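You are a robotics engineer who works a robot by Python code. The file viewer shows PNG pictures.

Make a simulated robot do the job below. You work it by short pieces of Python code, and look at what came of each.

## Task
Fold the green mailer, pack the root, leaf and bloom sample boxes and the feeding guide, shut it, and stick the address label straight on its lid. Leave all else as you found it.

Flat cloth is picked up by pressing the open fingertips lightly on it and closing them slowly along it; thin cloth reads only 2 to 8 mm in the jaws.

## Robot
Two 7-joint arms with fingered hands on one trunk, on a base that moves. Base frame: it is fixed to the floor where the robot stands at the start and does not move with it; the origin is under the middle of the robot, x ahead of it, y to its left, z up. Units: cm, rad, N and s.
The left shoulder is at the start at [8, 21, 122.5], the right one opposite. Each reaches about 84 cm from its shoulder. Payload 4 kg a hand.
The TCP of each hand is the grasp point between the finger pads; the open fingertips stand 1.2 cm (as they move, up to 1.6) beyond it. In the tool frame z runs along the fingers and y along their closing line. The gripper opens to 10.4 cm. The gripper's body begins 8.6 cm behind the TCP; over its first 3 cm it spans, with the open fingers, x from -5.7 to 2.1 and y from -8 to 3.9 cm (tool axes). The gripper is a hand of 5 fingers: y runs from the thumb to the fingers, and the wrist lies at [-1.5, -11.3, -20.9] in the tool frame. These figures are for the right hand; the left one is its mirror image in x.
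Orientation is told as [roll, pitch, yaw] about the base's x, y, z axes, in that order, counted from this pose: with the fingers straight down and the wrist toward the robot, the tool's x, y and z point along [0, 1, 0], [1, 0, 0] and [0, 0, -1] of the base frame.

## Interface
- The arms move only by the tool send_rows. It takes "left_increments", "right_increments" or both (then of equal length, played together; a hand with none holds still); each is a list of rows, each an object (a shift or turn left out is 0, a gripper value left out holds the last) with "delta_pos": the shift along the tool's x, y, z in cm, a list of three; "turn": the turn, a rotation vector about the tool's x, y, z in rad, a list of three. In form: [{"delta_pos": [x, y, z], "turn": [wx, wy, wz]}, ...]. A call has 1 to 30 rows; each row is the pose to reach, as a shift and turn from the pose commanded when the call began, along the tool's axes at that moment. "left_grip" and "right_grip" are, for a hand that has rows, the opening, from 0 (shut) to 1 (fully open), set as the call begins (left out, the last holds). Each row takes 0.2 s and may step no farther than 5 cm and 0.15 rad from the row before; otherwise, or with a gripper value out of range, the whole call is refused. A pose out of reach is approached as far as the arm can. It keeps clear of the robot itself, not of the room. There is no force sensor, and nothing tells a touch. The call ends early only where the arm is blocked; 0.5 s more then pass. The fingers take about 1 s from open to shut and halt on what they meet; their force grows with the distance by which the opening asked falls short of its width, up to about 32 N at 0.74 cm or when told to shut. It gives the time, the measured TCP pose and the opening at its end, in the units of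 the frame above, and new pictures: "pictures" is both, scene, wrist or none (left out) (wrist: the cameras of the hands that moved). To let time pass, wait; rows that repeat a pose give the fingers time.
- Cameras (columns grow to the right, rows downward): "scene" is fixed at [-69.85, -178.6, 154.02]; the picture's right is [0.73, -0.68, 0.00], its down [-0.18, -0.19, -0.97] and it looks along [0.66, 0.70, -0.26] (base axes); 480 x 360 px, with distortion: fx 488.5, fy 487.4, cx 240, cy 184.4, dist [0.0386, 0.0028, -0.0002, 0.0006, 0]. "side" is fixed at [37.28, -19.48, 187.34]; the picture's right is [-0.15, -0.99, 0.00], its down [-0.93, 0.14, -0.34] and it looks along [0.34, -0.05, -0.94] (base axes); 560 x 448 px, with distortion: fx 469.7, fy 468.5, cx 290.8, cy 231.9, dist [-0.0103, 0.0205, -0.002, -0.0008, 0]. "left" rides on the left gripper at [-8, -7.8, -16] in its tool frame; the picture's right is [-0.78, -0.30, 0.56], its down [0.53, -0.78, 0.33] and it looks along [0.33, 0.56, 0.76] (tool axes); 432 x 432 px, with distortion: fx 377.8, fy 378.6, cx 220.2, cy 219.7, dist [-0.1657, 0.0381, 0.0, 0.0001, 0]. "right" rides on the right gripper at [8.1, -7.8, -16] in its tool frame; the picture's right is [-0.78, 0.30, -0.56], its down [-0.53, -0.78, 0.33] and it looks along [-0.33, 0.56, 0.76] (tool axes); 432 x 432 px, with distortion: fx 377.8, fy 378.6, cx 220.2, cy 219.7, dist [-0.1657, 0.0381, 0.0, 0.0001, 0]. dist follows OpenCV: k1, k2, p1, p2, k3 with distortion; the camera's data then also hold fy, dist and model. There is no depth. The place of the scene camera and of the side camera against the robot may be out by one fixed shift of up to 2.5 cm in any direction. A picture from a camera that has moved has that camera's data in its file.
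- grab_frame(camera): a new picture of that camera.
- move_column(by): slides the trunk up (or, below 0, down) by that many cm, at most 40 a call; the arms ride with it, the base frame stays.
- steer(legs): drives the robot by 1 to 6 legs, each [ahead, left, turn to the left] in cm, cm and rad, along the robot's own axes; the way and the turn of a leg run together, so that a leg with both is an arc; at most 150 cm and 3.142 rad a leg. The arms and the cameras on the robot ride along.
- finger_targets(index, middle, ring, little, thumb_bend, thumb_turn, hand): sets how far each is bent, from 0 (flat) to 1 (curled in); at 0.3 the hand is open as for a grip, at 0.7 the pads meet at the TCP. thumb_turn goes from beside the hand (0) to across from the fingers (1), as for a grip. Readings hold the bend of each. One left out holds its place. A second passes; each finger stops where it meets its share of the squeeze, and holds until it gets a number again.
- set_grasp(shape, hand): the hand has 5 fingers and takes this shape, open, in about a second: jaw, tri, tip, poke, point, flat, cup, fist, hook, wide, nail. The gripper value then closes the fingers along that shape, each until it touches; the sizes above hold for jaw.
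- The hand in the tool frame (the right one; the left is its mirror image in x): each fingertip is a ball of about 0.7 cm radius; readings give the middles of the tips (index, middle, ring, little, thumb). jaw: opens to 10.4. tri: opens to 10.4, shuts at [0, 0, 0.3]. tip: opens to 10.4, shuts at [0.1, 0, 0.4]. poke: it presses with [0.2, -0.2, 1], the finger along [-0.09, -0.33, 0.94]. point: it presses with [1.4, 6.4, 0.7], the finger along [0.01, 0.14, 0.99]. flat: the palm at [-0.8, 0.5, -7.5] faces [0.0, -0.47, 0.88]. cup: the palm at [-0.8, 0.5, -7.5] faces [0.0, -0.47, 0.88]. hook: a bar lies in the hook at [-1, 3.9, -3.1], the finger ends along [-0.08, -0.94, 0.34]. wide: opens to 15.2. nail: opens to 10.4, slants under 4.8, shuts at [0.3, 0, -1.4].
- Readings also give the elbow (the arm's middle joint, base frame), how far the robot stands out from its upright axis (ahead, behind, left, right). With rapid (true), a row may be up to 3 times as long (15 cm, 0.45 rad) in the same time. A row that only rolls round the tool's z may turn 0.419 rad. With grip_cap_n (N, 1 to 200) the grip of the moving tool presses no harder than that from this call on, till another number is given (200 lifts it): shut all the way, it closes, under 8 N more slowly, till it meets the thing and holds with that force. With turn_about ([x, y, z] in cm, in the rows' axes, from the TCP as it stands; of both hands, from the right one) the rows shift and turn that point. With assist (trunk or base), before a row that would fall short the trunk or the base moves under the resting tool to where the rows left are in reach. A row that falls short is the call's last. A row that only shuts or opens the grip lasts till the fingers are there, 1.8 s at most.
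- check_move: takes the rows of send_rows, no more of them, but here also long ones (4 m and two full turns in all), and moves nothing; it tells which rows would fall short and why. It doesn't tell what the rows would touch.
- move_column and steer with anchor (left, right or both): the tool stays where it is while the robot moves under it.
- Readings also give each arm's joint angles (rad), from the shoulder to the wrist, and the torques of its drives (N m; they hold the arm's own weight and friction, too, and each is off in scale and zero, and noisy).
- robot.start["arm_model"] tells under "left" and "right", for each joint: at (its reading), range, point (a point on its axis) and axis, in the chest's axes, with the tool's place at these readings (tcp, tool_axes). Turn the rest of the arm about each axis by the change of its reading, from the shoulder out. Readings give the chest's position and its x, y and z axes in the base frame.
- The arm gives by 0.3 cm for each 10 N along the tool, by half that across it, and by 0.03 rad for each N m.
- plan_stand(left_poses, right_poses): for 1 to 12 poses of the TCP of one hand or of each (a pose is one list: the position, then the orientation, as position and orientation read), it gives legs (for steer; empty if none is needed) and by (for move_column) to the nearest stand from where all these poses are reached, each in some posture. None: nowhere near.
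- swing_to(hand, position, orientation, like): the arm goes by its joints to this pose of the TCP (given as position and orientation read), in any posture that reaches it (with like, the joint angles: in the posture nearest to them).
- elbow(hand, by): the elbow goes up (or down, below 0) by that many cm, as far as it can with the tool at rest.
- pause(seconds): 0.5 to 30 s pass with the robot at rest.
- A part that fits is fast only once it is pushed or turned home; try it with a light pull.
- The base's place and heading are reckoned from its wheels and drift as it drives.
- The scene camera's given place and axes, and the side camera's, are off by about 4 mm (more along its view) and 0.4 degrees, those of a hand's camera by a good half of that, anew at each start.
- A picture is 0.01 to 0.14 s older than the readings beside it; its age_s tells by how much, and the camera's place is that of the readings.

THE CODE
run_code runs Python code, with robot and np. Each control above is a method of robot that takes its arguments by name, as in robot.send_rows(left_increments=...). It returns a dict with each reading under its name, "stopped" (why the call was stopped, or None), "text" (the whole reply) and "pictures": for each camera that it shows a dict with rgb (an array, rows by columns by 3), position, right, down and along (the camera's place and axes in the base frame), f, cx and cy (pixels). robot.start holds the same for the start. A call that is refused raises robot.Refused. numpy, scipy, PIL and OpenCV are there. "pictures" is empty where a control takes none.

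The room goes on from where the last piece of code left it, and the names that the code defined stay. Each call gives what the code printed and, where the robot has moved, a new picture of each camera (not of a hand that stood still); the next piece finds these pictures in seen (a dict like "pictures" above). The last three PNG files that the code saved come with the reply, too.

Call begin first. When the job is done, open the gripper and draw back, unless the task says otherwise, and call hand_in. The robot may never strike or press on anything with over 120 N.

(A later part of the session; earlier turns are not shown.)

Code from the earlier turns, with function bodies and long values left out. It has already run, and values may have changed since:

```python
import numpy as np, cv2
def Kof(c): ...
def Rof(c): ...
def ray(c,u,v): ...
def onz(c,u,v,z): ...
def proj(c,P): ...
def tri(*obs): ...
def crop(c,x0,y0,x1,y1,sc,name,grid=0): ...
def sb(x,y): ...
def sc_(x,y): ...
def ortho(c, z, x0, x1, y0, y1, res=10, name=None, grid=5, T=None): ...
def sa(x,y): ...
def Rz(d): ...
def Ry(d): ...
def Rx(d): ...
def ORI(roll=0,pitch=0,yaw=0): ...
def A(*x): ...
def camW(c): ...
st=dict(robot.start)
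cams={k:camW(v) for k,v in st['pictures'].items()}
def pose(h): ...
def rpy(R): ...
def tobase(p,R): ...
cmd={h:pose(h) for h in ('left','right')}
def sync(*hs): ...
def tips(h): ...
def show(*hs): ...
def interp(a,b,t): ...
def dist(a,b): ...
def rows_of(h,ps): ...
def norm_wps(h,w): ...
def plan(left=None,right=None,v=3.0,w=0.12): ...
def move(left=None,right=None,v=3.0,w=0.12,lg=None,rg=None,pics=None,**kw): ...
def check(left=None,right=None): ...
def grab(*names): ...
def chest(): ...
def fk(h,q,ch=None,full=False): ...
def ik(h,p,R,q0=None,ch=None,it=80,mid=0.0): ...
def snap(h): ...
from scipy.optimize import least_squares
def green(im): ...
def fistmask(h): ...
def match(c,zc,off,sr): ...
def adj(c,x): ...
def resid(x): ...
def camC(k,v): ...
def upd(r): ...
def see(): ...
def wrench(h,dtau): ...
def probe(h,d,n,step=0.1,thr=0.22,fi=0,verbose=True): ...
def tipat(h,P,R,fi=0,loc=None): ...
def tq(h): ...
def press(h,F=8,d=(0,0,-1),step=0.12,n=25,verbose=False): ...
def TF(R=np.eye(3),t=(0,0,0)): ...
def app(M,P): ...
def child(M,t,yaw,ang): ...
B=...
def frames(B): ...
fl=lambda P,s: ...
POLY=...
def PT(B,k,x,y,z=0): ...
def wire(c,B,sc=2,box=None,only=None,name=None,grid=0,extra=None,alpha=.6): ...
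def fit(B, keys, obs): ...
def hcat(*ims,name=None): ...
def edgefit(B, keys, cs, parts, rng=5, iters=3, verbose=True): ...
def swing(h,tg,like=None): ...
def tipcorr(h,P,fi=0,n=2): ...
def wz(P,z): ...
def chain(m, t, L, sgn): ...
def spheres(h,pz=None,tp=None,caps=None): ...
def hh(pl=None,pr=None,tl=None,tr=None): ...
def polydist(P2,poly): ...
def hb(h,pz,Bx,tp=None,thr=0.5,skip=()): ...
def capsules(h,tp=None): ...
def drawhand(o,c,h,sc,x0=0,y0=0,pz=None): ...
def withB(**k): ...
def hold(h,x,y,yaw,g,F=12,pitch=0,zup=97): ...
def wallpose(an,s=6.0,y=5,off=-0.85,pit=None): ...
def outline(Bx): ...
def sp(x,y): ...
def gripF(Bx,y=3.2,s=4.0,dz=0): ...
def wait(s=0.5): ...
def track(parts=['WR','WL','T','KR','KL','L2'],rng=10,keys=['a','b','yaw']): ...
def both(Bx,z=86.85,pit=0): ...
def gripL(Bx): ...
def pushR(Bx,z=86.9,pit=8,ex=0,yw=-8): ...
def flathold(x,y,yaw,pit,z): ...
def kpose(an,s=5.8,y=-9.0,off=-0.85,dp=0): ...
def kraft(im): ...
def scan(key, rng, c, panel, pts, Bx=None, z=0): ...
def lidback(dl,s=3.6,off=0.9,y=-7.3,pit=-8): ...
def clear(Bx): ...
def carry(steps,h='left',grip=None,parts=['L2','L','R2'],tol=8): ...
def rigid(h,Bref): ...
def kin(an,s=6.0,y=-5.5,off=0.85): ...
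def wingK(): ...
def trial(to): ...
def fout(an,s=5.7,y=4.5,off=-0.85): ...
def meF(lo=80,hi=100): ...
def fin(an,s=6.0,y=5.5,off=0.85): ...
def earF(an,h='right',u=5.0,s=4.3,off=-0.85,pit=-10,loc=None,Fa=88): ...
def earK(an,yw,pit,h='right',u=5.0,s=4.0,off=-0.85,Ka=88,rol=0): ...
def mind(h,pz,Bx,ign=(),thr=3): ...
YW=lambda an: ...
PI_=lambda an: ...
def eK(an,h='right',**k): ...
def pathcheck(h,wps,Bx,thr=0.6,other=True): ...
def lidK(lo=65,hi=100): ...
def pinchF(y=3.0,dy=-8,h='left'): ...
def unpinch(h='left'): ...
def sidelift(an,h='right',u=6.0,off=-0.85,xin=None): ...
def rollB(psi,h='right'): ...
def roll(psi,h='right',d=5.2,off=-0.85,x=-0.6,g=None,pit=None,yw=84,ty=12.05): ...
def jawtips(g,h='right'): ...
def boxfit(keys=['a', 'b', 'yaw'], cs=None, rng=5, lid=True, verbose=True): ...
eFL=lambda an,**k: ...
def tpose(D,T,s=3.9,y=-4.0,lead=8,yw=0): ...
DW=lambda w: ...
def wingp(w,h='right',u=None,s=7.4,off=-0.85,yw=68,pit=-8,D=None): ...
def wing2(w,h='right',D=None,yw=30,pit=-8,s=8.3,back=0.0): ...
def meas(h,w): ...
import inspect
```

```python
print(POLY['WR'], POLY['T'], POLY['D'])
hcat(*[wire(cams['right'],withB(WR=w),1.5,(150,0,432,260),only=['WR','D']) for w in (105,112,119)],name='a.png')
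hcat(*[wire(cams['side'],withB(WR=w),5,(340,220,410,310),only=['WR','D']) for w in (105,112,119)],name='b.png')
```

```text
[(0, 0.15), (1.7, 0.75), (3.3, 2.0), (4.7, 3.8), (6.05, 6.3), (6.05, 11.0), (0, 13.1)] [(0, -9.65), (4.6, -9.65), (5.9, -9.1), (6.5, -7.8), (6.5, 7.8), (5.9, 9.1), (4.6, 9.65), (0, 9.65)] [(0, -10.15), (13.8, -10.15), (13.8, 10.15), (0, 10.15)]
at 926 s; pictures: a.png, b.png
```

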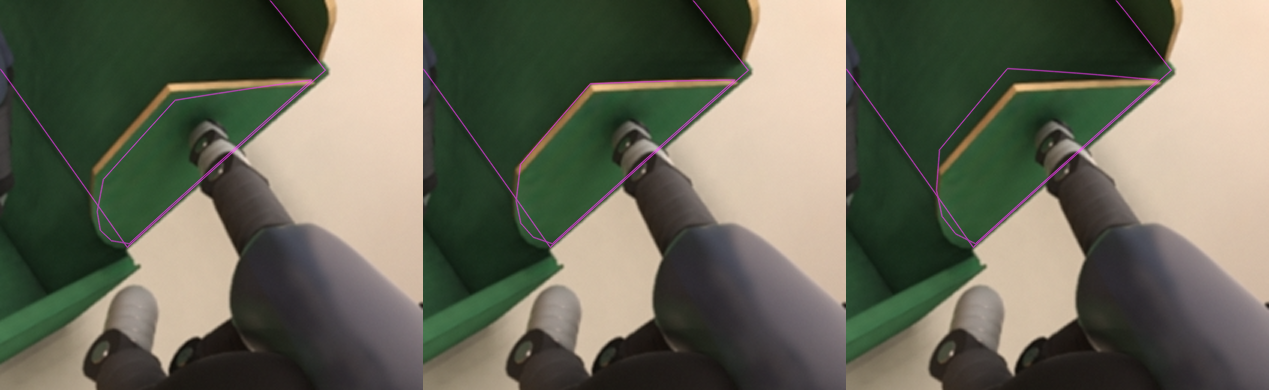

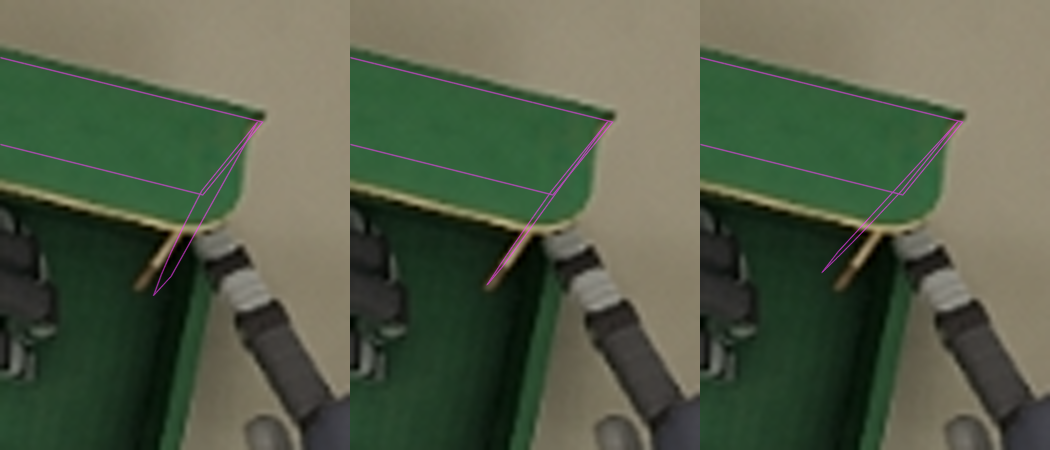

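```python
def wang(h,rng=np.arange(40,150,0.5),c=None):
    k='WR' if h=='right' else 'WL'; sg=1 if h=='right' else -1
    pts=[(6.05,sg*6.5),(6.05,sg*11.0),(1.5,sg*12.6)]
    return scan(k,rng,c or cams[h],k,pts,z=0.1)
print(wang('right'))
for w in (103,109):
    move(right=wing2(w)[0],v=0.5,pics='wrist'); print(w,wang('right'))
wire(cams['right'],withB(WR=wang('right')[0]),2,name='a.png');
```

```text
(110.4, 0.99)
103 (118.1, 0.62)
109 (120.3, 0.45)
at 931 s; pictures: scene, right, side, a.png
```

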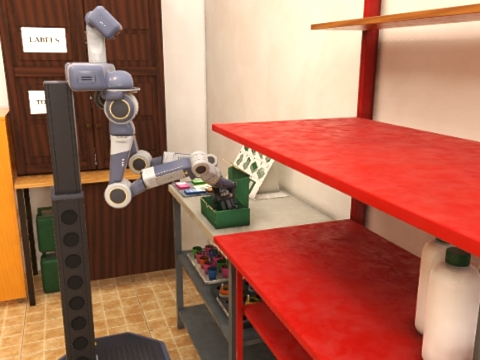

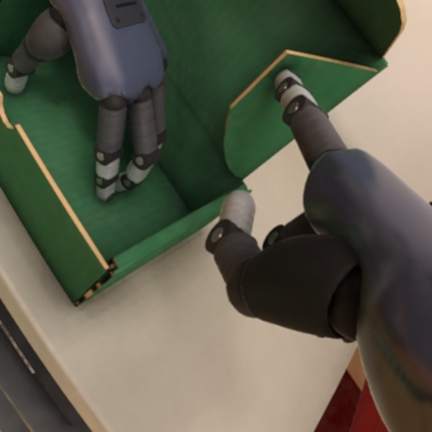

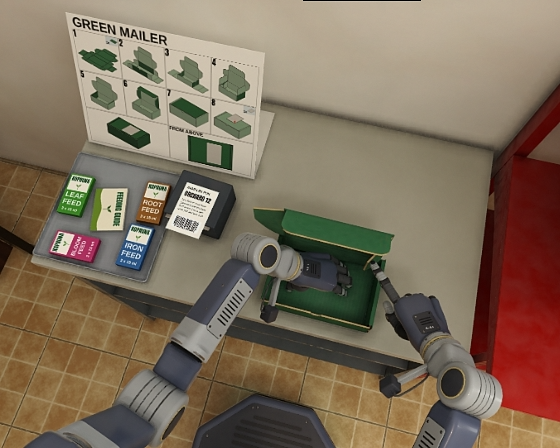

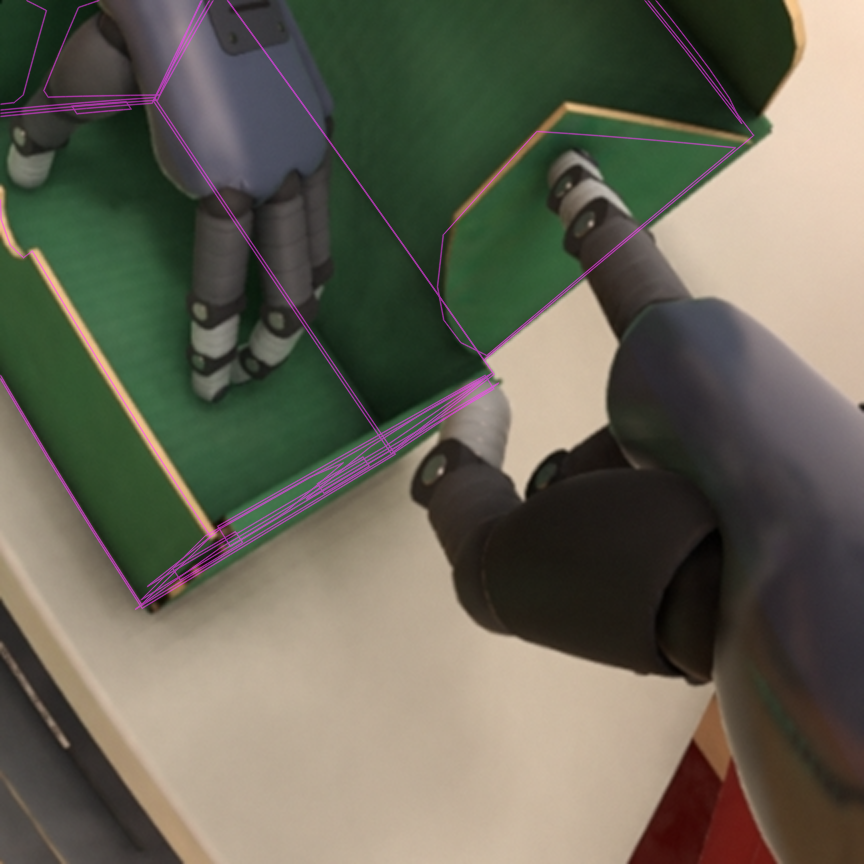

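```python
def fitp(keys,obs,Bx=None):
    Bx=dict(Bx or B);x0=[Bx[k] for k in keys]
    def f(x):
        b=dict(Bx);b.update(zip(keys,x));return np.concatenate([proj(c,PT(b,*p))[0]-uv for c,p,uv in obs])
    r=least_squares(f,x0);print(dict(zip(keys,r.x.round(1))),r.fun.round(1));Bx.update(zip(keys,r.x));return Bx
c=cams['right']
b=fitp(['D','WR'],[(c,('WR',6.05,11,.1),A(283.5,52.5)),(c,('WR',0,13.1,.1),A(375,70.5)),(c,('WR',6.05,6.3,.1),A(227.5,108))],withB(WR=120))
print(meas('right',125)['D'])
wire(c,b,2,name='a.png');
```

```text
{'D': np.float64(4.3), 'WR': np.float64(123.3)} [-1.4  1.3 -1.8  1.3  3.  -1.5]
7.495261265406669
at 933 s; pictures: a.png
```

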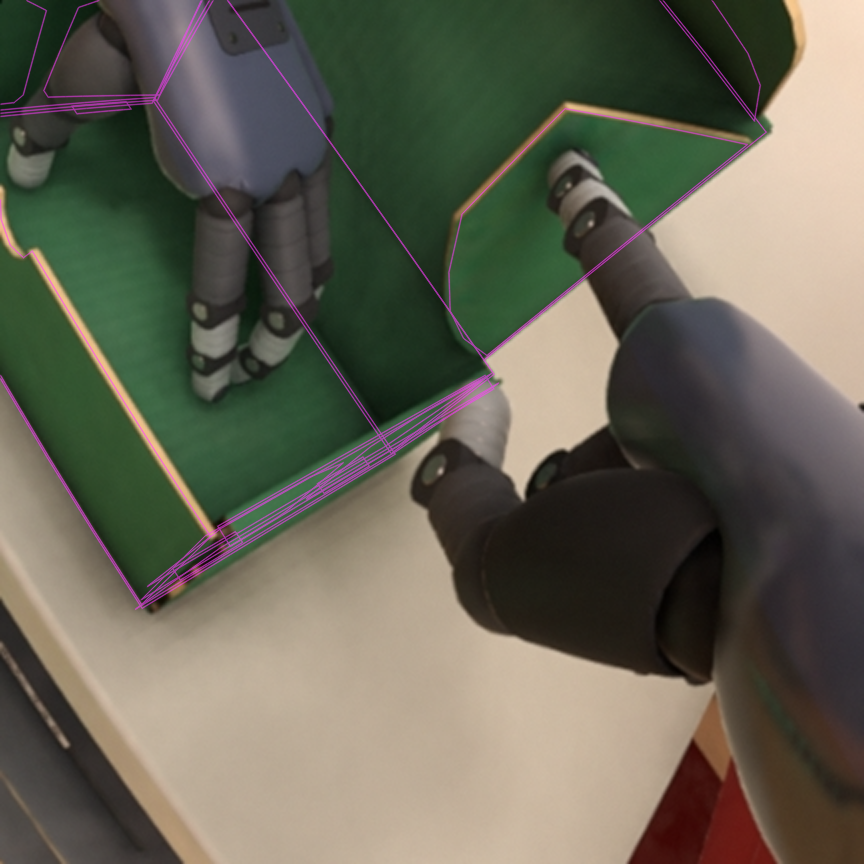

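```python
def wfit(h,D0,W0,c=None,dD=12,dW=18):
    k='WR' if h=='right' else 'WL'; sg=1 if h=='right' else -1; c=c or cams[h]
    K=cv2.GaussianBlur(kraft(c['rgb']),(0,0),0.9)
    pts=np.array([(6.05,sg*6.4),(6.05,sg*11.0),(0.2,sg*13.05)]);P=np.concatenate([np.linspace(pts[i],pts[i+1],25) for i in range(2)]);P=np.c_[P,np.full(len(P),0.1)]
    best=(0,)
    for D in np.arange(D0-dD,D0+dD,.5):
        for W in np.arange(W0-dW,W0+dW,.5):
            uv=proj(c,app(frames(withB(D=D,**{k:W}))[k],P)).astype(np.float32);s=cv2.remap(K,uv[None,:,0],uv[None,:,1],cv2.INTER_LINEAR).mean()
            if s>best[0]:best=(round(float(s),2),float(D),float(W))
    return best
print(wfit('right',4,123))
move(right=wing2(113,D=6)[0],v=0.5,pics='wrist'); r_=wfit('right',2,128);print(r_)
wire(cams['right'],withB(D=r_[1],WR=r_[2]),2,name='a.png');
```

```text
(0.87, 3.5, 124.5)
(0.04, 13.5, 111.0)
at 937 s; pictures: scene, right, side, a.png
```

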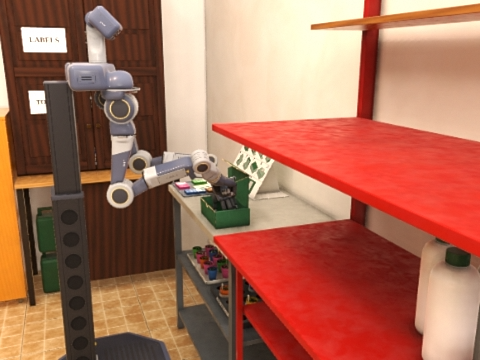

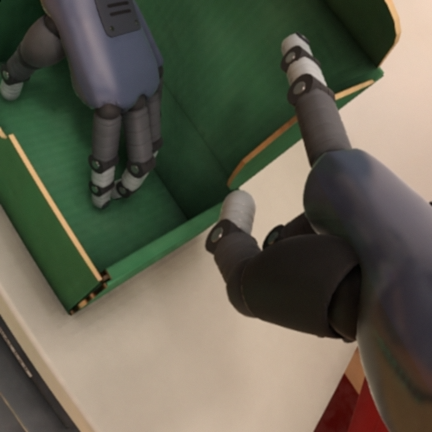

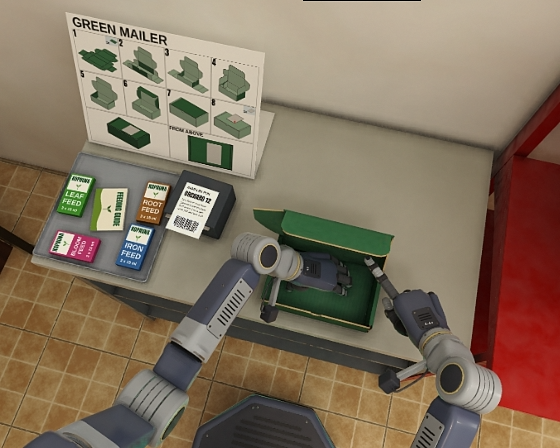

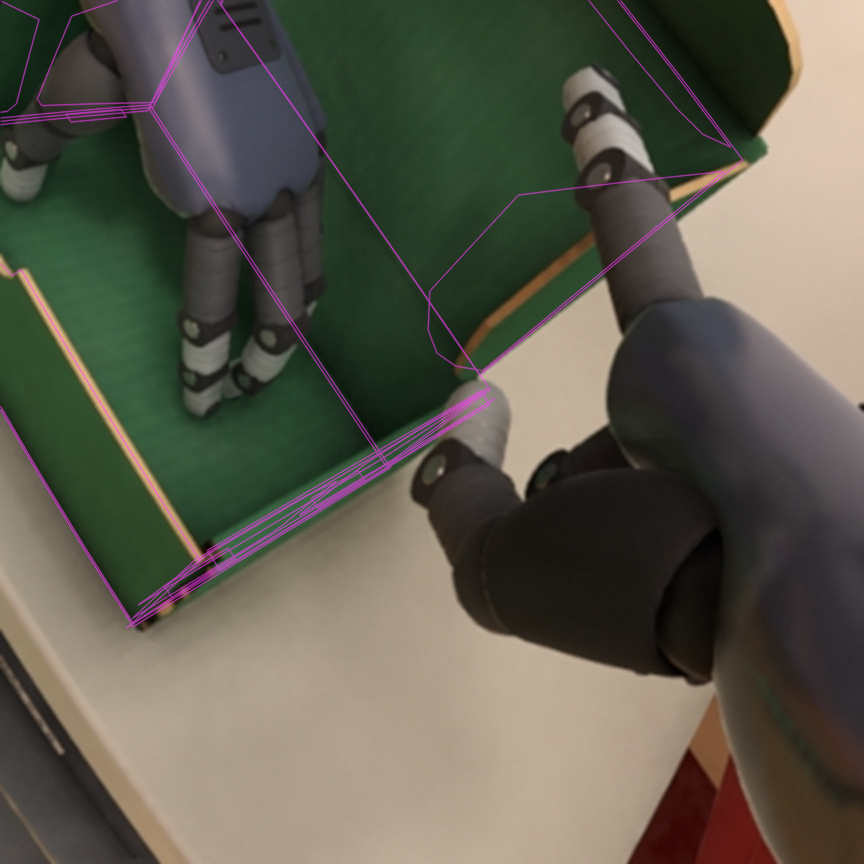

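```python
print(wfit('right',4,88))
p,R=cmd['right']
move(right=[(p+A(-2,-0.5,0),R),(p+A(-5,-4,0.5),R)],v=1.0,pics='wrist')
r_=wfit('right',4,88);print(r_);grab('side')
hcat(wire(cams['right'],withB(D=r_[1],WR=r_[2]),1.5),wire(cams['side'],withB(D=r_[1],WR=r_[2]),3,(230,180,430,360)),name='a.png');
```

```text
(0.76, 9.0, 92.0)
(0.72, 7.5, 92.5)
at 944 s; pictures: scene, right, side, a.png
```

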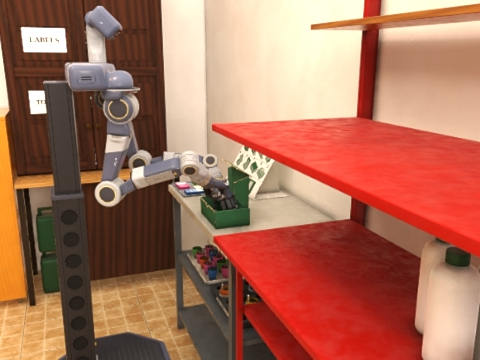

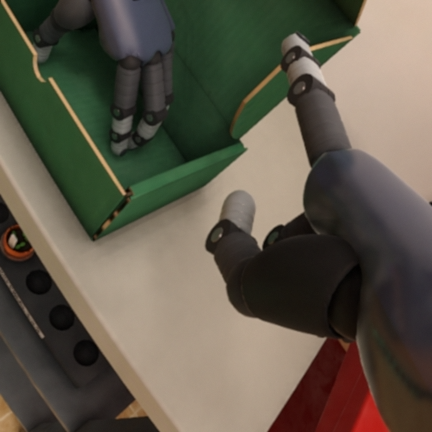

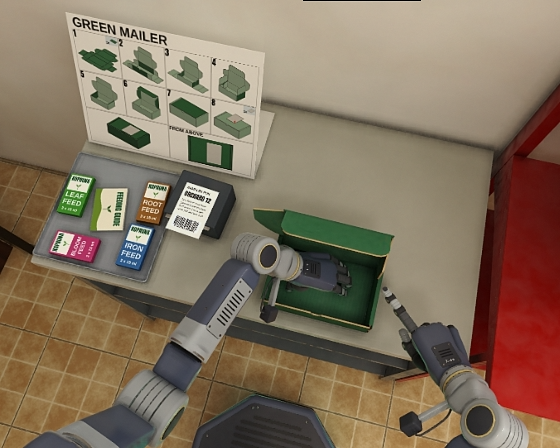

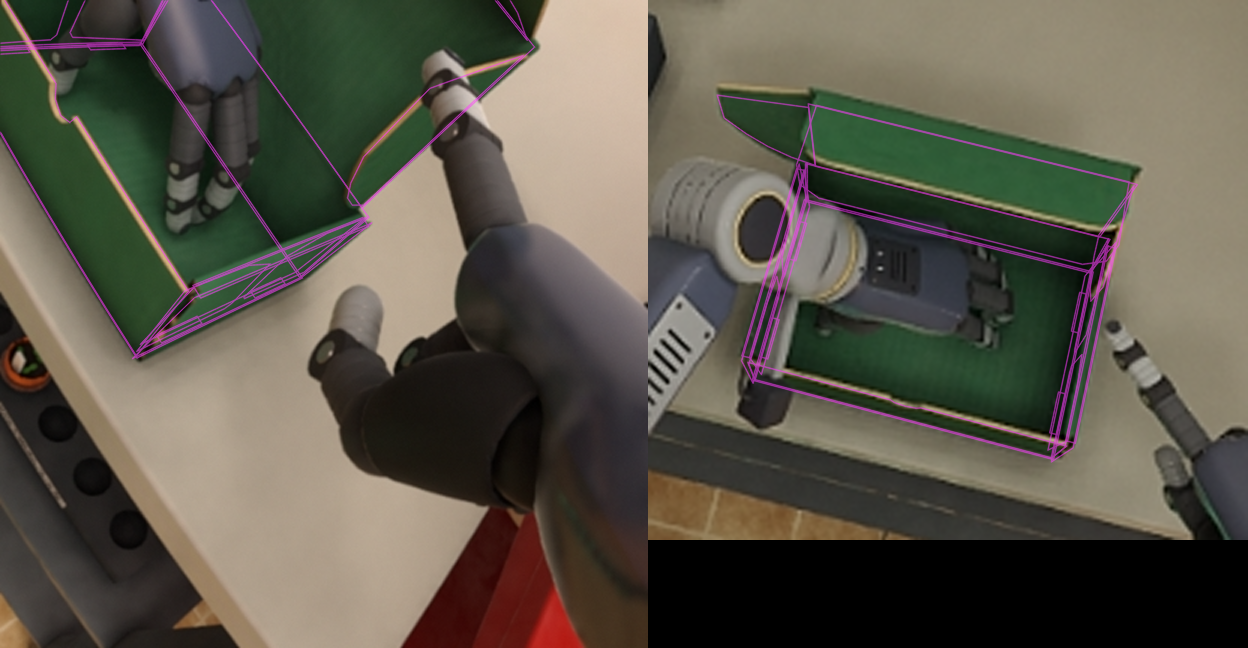

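```python
B['WR']=91;B['D']=4.5
for yw in (45,55,65,75):
  for x,y in ((-0.7,-1.2),(-1.5,0),(-1.5,-1.2)):
    R=ORI(0,0,yw+B['yaw']);P=wz(PT(B,'base',x,y),87.4)
    print(yw,x,y,hb('right',(P,R),B,jawtips(1.0,'right'),thr=1.5,skip=('base',)),[hh(wing2(w,'left')[0],(P,R),None,jawtips(1.0,'right'))[0] for w in (0,110)])
```

```text
45 -0.7 -1.2 {'F:t2': 1.3, 'K:f11': 1.4, 'K:f20': 0.9, 'K:f21': 0.4, 'K:f22': 0.5, 'K:f30': 0.8, 'K:f31': 0.1, 'K:f32': 0.1, 'D:f20': 1.5, 'D:f30': 0.9, 'D:f31': 1.0} [15.1, 9.1]
45 -1.5 0 {'F:t1': 0.9, 'F:t2': 0.5, 'K:f21': 1.2, 'K:f22': 1.3, 'K:f31': 0.9, 'K:f32': 0.9} [14.3, 8.0]
45 -1.5 -1.2 {'F:t1': 0.9, 'F:t2': 0.5, 'K:f21': 1.2, 'K:f22': 1.3, 'K:f31': 0.9, 'K:f32': 0.9} [15.3, 9.1]
55 -0.7 -1.2 {'K:f20': 1.4, 'K:f21': 1.0, 'K:f22': 1.1, 'K:f30': 0.9, 'K:f31': 0.4, 'K:f32': 0.4, 'D:f30': 1.0, 'D:f31': 1.1} [14.8, 8.7]
55 -1.5 0 {'F:t2': 1.3, 'K:f31': 1.2, 'K:f32': 1.2} [14.1, 7.7]
55 -1.5 -1.2 {'F:t2': 1.3, 'K:f31': 1.2, 'K:f32': 1.2} [15.1, 8.5]
65 -0.7 -1.2 {'K:f30': 1.3, 'K:f31': 0.8, 'K:f32': 0.9, 'D:f30': 1.3, 'D:f31': 1.4, 'WR:wrist': 1.1, 'WR:flange': 0.6, 'T:wrist': 0.7} [14.5, 8.2]
65 -1.5 0 {'WR:wrist': 1.3, 'T:wrist': 0.7} [13.7, 7.4]
65 -1.5 -1.2 {'WR:flange': 1.3, 'T:wrist': 1.3} [14.7, 8.2]
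75 -0.7 -1.2 {'WR:wrist': 0.1, 'WR:flange': -0.5, 'T:wrist': -0.6} [14.3, 8.0]
75 -1.5 0 {'WR:wrist': -0.0, 'WR:flange': 0.4, 'T:wrist': -0.9} [13.5, 7.2]
75 -1.5 -1.2 {'WR:wrist': 0.5, 'WR:flange': 0.3, 'T:wrist': -0.1} [14.5, 8.1]
at 944 s; pictures: none, as the robot has not moved
```

```python
p,R=pose('left');R0=cmd['left'][1]
wps=[(wz(p,88.6),R0),(p+A(-1.8,0,2.5),R0),(wz(p+A(-2.2,0,0),96),R0),(A(56,4,99),ORI(0,0,-55)),(A(56,14,100),ORI(0,-8,-31))]
pathcheck('left',wps,B,thr=0.8)
for w in (-8,0,20,40,60,80,95,109):
    pz,Bx=wing2(w,'left'); print(w,pz[0].round(1),hb('left',pz,Bx,tp=np.array(st['right_fingertips'])*[-1,1,1]))
```

```text
left hits {'base:f01': 0.7, 'base:f02': -0.7, 'base:f11': 0.6, 'base:f12': -0.7, 'base:f22': -0.7, 'base:t2': -0.8, 'T:wrist': -0.9, 'table:f02': -0.9, 'table:f12': -0.9, 'table:f22': -0.6, 'table:t2': -0.6, 'T:flange': 0.3, 'T:palm': 0.0} hands (11.4, 'cam', 'cam')
every row is in reach
-8 [80.  17.8 99.1] {'WL:f01': 0.4, 'WL:f02': 0.3, 'card:wrist': -0.2}
0 [79.2 17.9 99.1] {'WL:f01': 0.4, 'WL:f02': 0.3, 'card:wrist': 0.3}
20 [77.1 17.6 99.1] {'WL:f01': 0.4, 'WL:f02': 0.3}
40 [75.3 16.5 99. ] {'WL:f01': 0.3, 'WL:f02': 0.3}
60 [73.9 15.  99. ] {'WL:f01': 0.4, 'WL:f02': 0.3}
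80 [73.1 13.7 99. ] {}
95 [72.8 12.5 99. ] {}
109 [72.8 11.4 99. ] {}
at 946 s; pictures: scene, side
```

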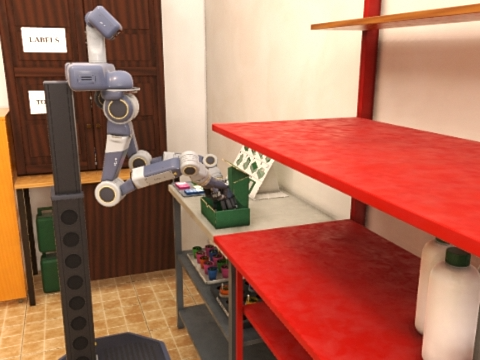

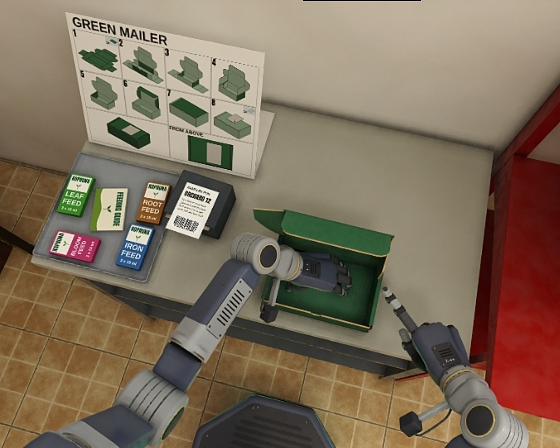

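```python
import types
used=set()
for n,f in list(globals().items()):
    if isinstance(f,types.FunctionType):
        def names(co):
            s=set(co.co_names)
            for k in co.co_consts:
                if isinstance(k,types.CodeType): s|=names(k)
            return s
        for g in names(f.__code__):
            if g in globals() and not callable(globals()[g]) and not isinstance(globals()[g],types.ModuleType): used.add(g)
print(sorted(used))
```

```text
['AM', 'B', 'CAL', 'CX', 'FE', 'HX', 'HY', 'LIFT', 'MCP', 'OBS', 'POLY', 'R0', 'RW', 'S1', 'SLOTS', 'T', 'THB', 'ZT', 'cams', 'cmd', 'gp', 'hw', 'locI', 'locM', 'locP', 'locPL', 'locR', 'offR', 'r_', 'res', 'robot', 'seen', 'sobs', 'st', 'w0', 'x']
at 946 s; pictures: none, as the robot has not moved
```

```python
R0=np.array([[0.,1,0],[1,0,0],[0,0,-1]])
show()
p,_=pose('left');Rc=cmd['left'][1]
wps=[(wz(p,88.6),Rc),(p+A(-1.8,0,2.0),ORI(0,0,-70)),(wz(p+A(-2.0,0,0),96),ORI(0,0,-55)),(A(58,4,99),ORI(0,0,-40)),(A(58,12,100),ORI(0,-8,-31))]
pathcheck('left',wps,B,thr=0.8)
for w in (-8,0,20,40,60,80,95,109):
    pz,Bx=wing2(w,'left'); print(w,pz[0].round(1),hb('left',pz,Bx,tp=np.array(st['right_fingertips'])*[-1,1,1]))
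```

```text
left p [64.65 -4.98 87.31] rpy [  1.2  -1.8 -79.2] err [ 0.3  -0.34  2.21] [-1.5 -1.5 -0.3] gap 9.43 elb [ 35.  16. 108.] q [-0.25  0.46 -0.06  1.02  0.65 -1.18 -1.24]
right p [ 55.64 -24.79  98.23] rpy [ 0.1 -8.1 28.8] err [ 0.01 -0.04  0.01] [ 0.1 -0.1 -0.2] gap 7.45 elb [ 18. -21. 107.] q [ 0.33 -0.12  0.1   1.98  0.63 -1.37 -0.91]
left hits {'base:f01': 0.7, 'base:f02': -0.7, 'base:f11': 0.6, 'base:f12': -0.7, 'base:f22': -0.7, 'base:t2': -0.8, 'T:wrist': -0.9, 'table:f02': -0.9, 'table:f12': -0.9, 'table:f22': -0.6, 'table:t2': -0.6, 'T:flange': 0.5, 'F:t2': 0.8} hands (7.6, 'f00', 'f02')
every row is in reach
-8 [68.5 15.2 97.9] {'WL:f01': -0.3, 'WL:f02': -0.2}
0 [67.7 15.3 97.9] {'WL:f01': -0.4, 'WL:f02': -0.3}
20 [65.6 14.9 97.9] {'WL:f01': -0.4, 'WL:f02': -0.5}
40 [63.8 13.8 97.8] {'WL:f01': -0.0, 'WL:f02': -0.2}
60 [62.4 12.4 97.8] {'WL:f01': 0.2, 'WL:f02': 0.3}
80 [61.6 11.  97.8] {'WL:f01': 0.1, 'WL:f02': 0.2}
95 [61.3  9.9 97.8] {'WL:f01': 0.1, 'WL:f02': 0.2}
109 [61.3  8.8 97.8] {'WL:f01': 0.2, 'WL:f02': 0.2}
at 949 s; pictures: scene, side
```

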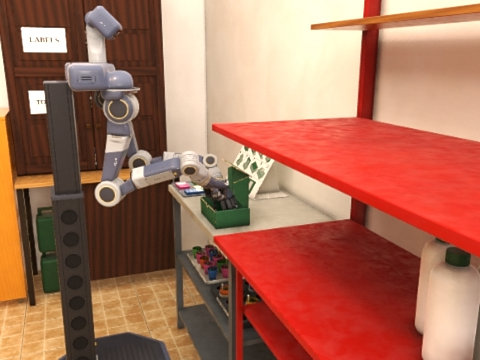

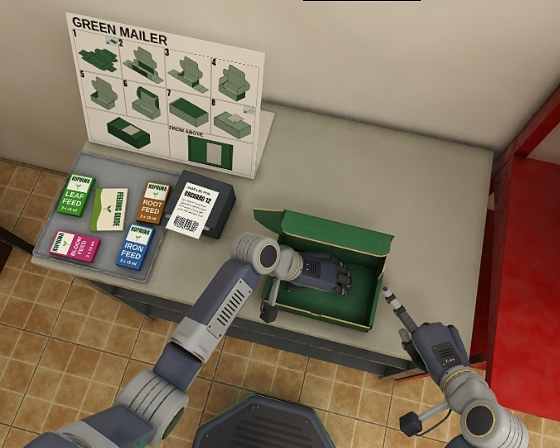

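```python
move(left=wps,v=1.5)
upd(robot.set_grasp(shape='point',hand='left'))
upd(robot.finger_targets(index=0.05,hand='left'))
upd(robot.set_grasp(shape='jaw',hand='right'))
print(np.array(st['left_fingertips']).round(2),np.array(st['right_fingertips']).round(2))
grab('side','left','right')
b_=withB(); edgefit(b_,['a','b','yaw'],[cams['side'],cams['left'],cams['right']],['F','L','R'],5,3); edgefit(b_,['D'],[cams['side']],['WL','T'],8,3)
hcat(wire(cams['left'],b_,1.5),wire(cams['side'],b_,3,(230,180,430,360)),name='a.png');
```

```text
[[-0.99  8.57 -1.23]
 [ 1.02 -0.76 -5.83]
 [ 2.46 -0.92 -6.31]
 [ 3.64 -0.97 -6.76]
 [-1.73  3.17 -2.69]] [[ 0.77  5.93  0.25]
 [-1.11  5.48  0.52]
 [-2.76  5.17  0.24]
 [-4.31  4.55 -1.36]
 [ 0.1  -5.58  0.3 ]]
{'a': 65.56, 'b': -6.13, 'yaw': -1.01} n 237 med 0.53
{'D': 4.14} n 60 med 0.26
at 960 s; pictures: scene, right, left, side, a.png
```

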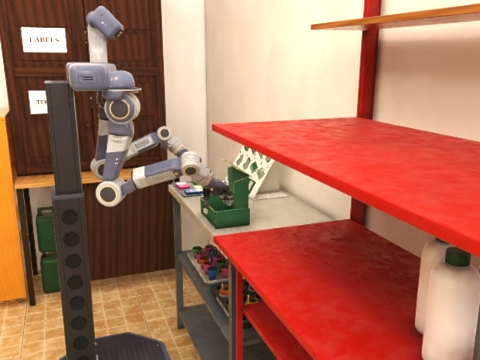

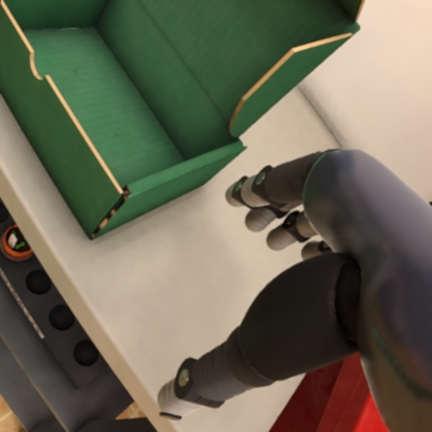

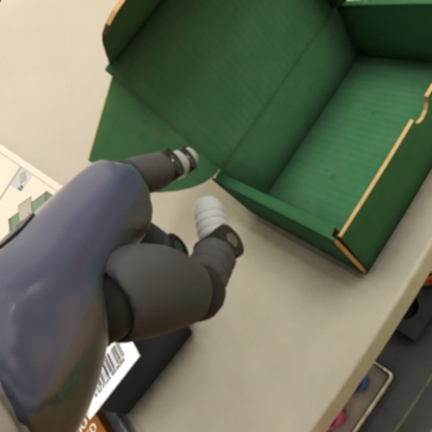

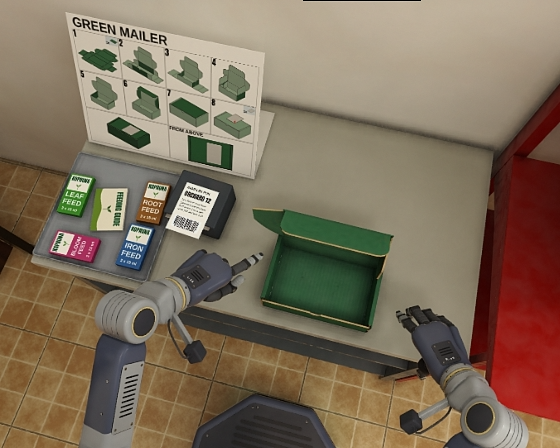

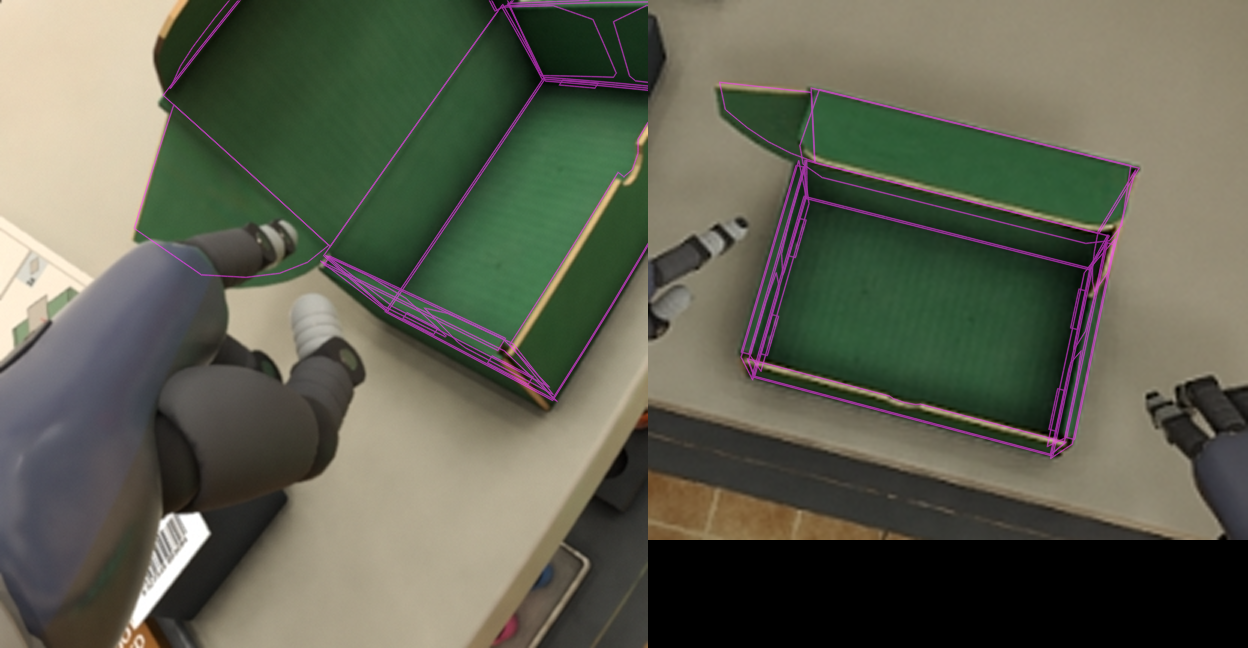

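```python
B.update(a=65.45,b=-6.15,D=4.14)
wait(0.6); print(np.array(st['left_fingertips'][0]))
Rh=ORI(0,0,B['yaw']+55);Ph=PT(B,'base',-1.5,-1.2)
wps=[(A(56,-15,98.5),ORI(0,0,45)),(wz(Ph,96),Rh),(wz(Ph,88.0),Rh)]
pathcheck('right',wps,B,thr=0.8)
```

```text
[-1.02  8.81 -1.4 ]
right hits {'T:palm': 0.4, 'base:f02': 0.6, 'base:f12': 0.4, 'base:t2': 0.6} hands (8.0, 'f02', 'f00')
every row is in reach
at 961 s; pictures: scene, side
```

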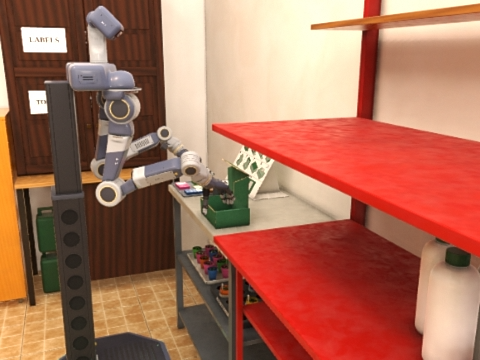

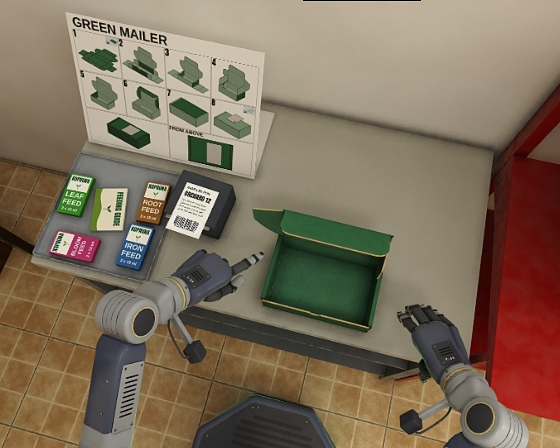

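```python
move(right=wps[:2],v=2,rg=1.0)
move(right=(wz(Ph,87.9),Rh),v=1.5)
press('right',28,step=0.15)
locI=np.array(st['left_fingertips'][0])*[-1,1,1];print(locI)
pz=wing2(0,'left',back=1.5)[0]
wl=[(pz[0]-Rz(-31)@A(5,0,0),pz[1]),pz,wing2(0,'left',back=0.3)[0]]
pathcheck('left',wl,B,thr=0.8)
```

```text
right pressed [ 6.5  5.2 29.7] steps 21 tips z [86.93 86.92 87.3  89.17 86.69] cmd [63.93 -7.32 84.65]
[ 1.08  9.33 -2.08]
left hits {'WL:f01': 0.3, 'WL:f02': 0.5} hands (12.9, 'f02', 'palm')
every row is in reach
at 983 s; pictures: scene, right, left, side
```

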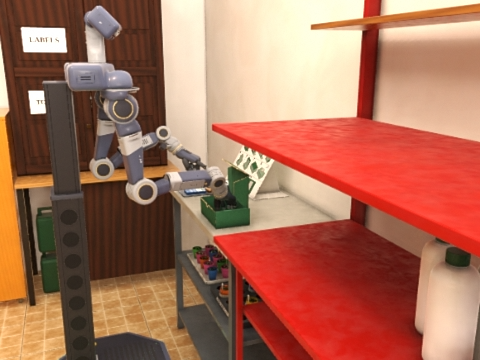

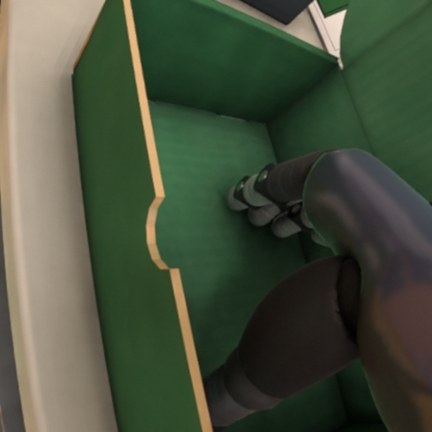

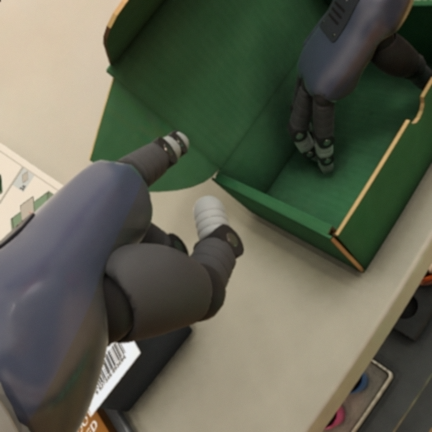

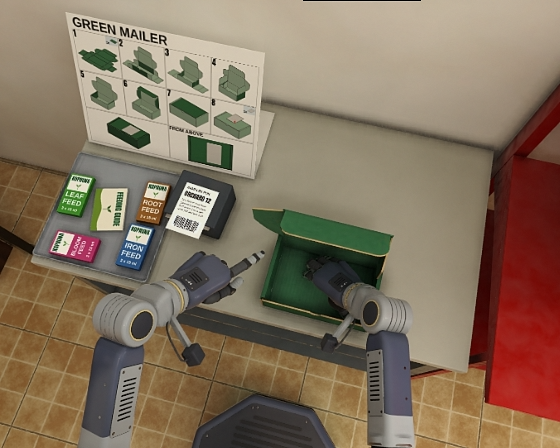

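```python
move(left=wl[:2],v=1.5,pics='wrist'); grab('side'); im1=wire(cams['side'],B,4,(200,170,320,290))
move(left=[wing2(w,'left')[0] for w in (0,10,20,30)],v=0.5,pics='wrist'); grab('side')
hcat(im1,wire(cams['side'],withB(WL=30),4,(200,170,320,290)),wire(cams['left'],withB(WL=30),1.2),name='a.png');
```

```text
at 994 s; pictures: scene, left, side, a.png
```

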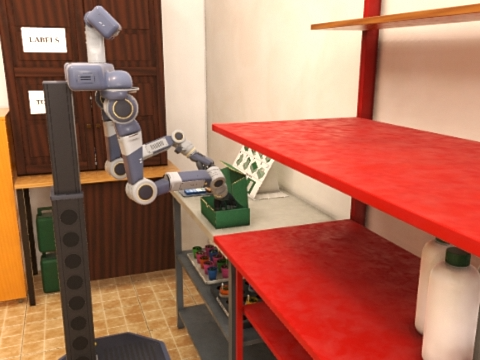

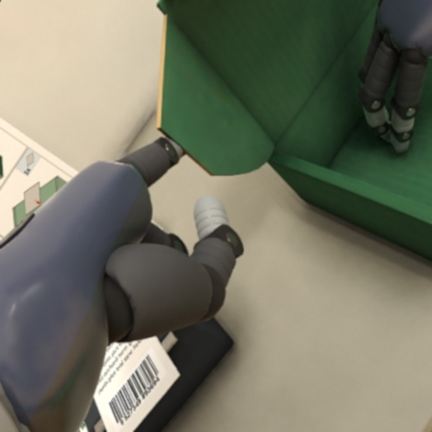

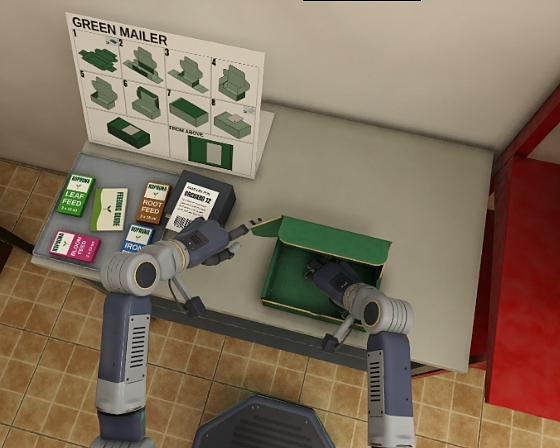

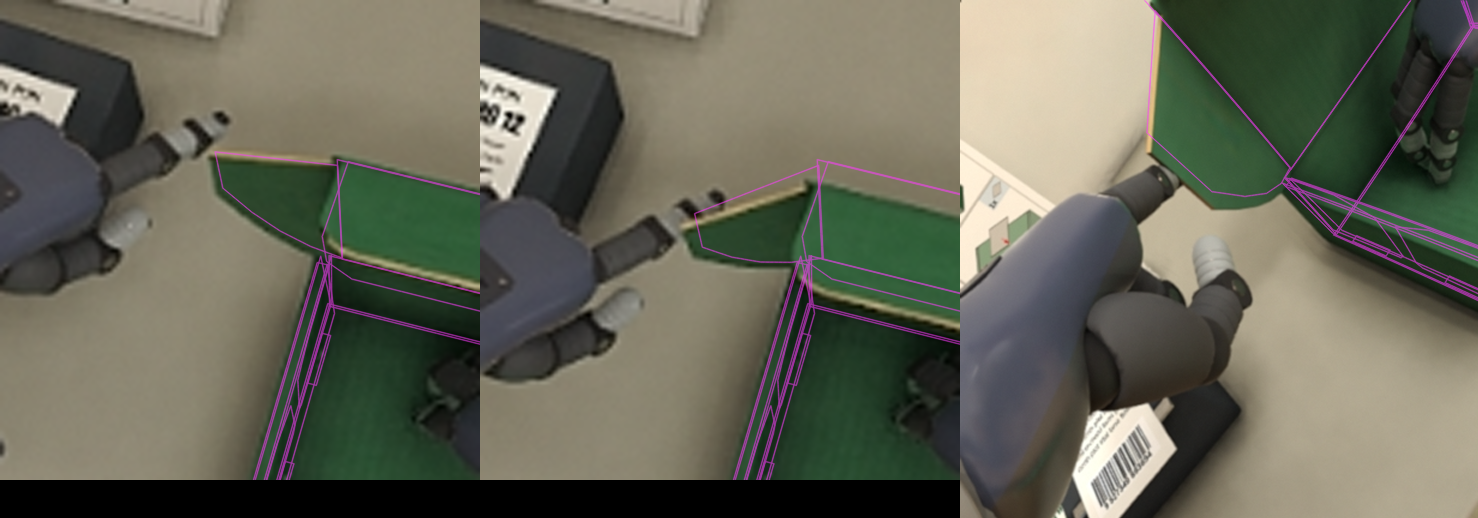

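```python
r_=wfit('left',8,28);print(r_)
B['D']=8.0
for ws in ((40,50),(58,65),(72,80)):
    move(left=[wing2(w,'left')[0] for w in ws],v=0.6,pics='wrist'); r_=wfit('left',6,ws[-1]+8,dD=8,dW=22);print(ws,r_)
grab('side');b_=withB(D=r_[1],WL=r_[2])
hcat(wire(cams['side'],b_,3,(200,170,420,340)),wire(cams['left'],b_,1.2),name='a.png');
```

```text
(0.5, 7.0, 26.0)
(40, 50) (0.74, 7.5, 51.0)
(58, 65) (0.91, 4.5, 73.0)
(72, 80) (0.77, 13.5, 95.5)
at 1006 s; pictures: scene, left, side, a.png
```

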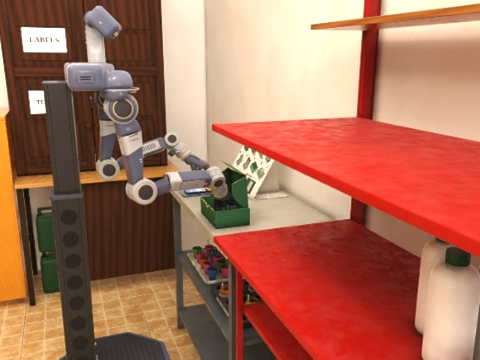

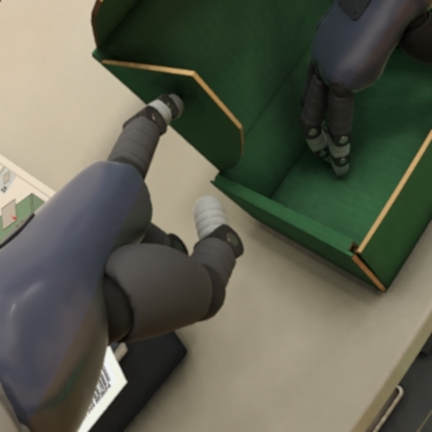

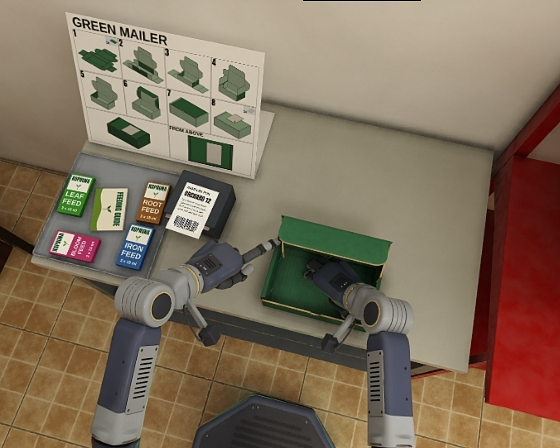

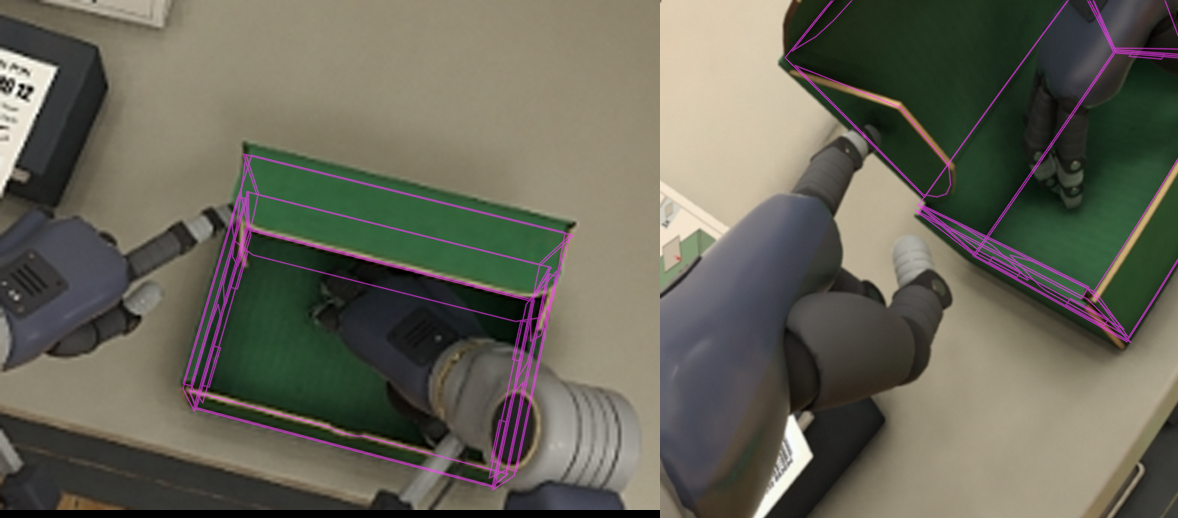

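```python
def w2(w,da):
    pz=wing2(w,'left')[0]; return (pz[0]+A(da,0,0),pz[1])
for ws,da in (((88,95),0.4),((100,105),0.8)):
    move(left=[w2(w,da) for w in ws],v=0.5,pics='wrist'); r_=wfit('left',6,ws[-1]+15,dD=8,dW=15);print(ws,r_)
grab('side');b_=withB(D=r_[1],WL=r_[2])
hcat(wire(cams['side'],b_,3,(200,170,420,340)),wire(cams['left'],b_,1.2),name='a.png');
```

```text
(88, 95) (0.82, 7.0, 115.5)
(100, 105) (0.04, 13.0, 109.0)
at 1015 s; pictures: scene, left, side, a.png
```

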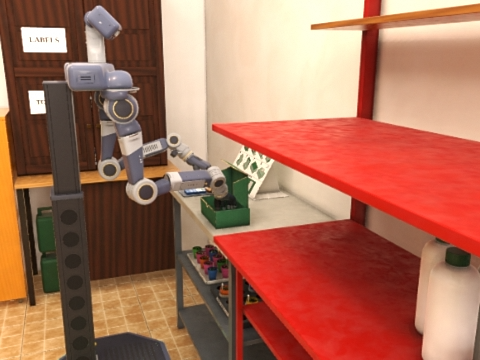

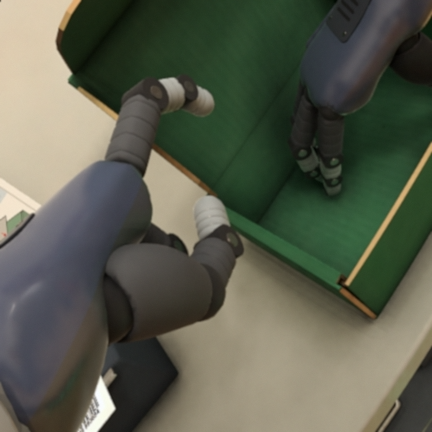

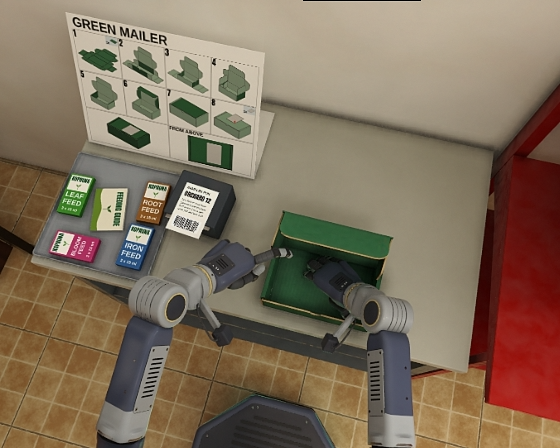

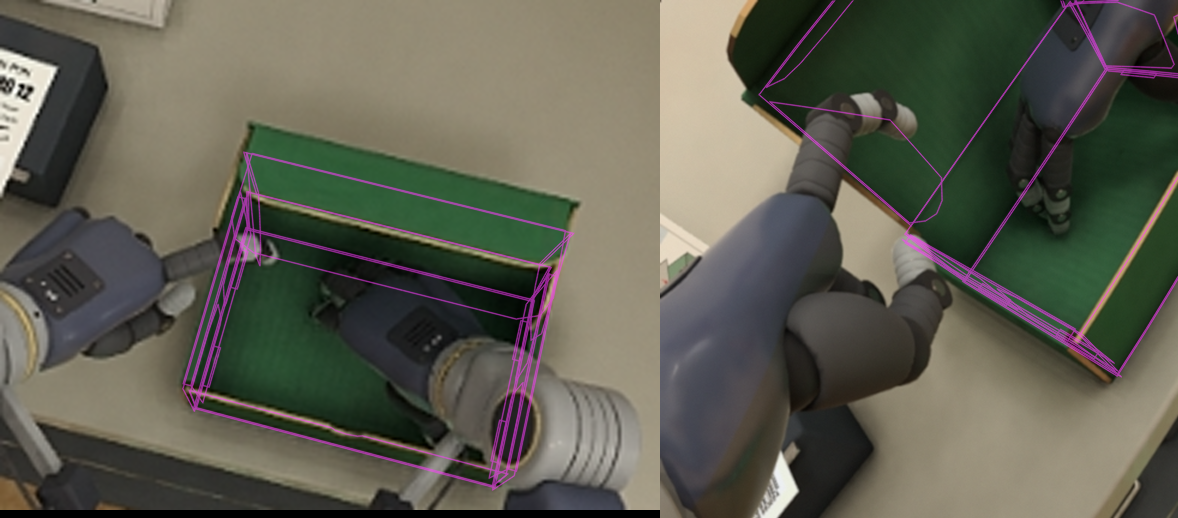

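```python
print(np.array(st['left_fingertips']).round(1), {k:v for k,v in st.items() if 'bend' in k})
p,Rc=cmd['left']
move(left=[(p+A(-2.5,0,0),Rc),(p+A(-5,1,0),Rc),(p+A(-6,5,0.5),Rc)],v=1.0,pics='wrist')
r_=wfit('left',4,82,dD=8,dW=15);print(r_);print(np.array(st['left_fingertips']).round(1))
grab('side');b_=withB(D=r_[1],WL=r_[2])
hcat(wire(cams['side'],b_,3,(200,170,420,340)),wire(cams['left'],b_,1.2),name='a.png');
```

```text
[[-4.1  8.6 -3.8]
 [ 1.  -0.8 -5.8]
 [ 2.5 -0.9 -6.3]
 [ 3.6 -1.  -6.8]
 [-1.7  3.2 -2.7]] {'left_bend': [0.01, 1.0, 1.0, 1.0, 1.0, 0.87], 'right_bend': [0.31, 0.3, 0.3, 0.31, 0.38, 0.97]}
(0.63, -4.0, 84.0)
[[-4.1  8.6 -3.8]
 [ 1.  -0.8 -5.8]
 [ 2.5 -0.9 -6.3]
 [ 3.6 -1.  -6.8]
 [-1.7  3.2 -2.7]]
at 1023 s; pictures: scene, left, side, a.png
```

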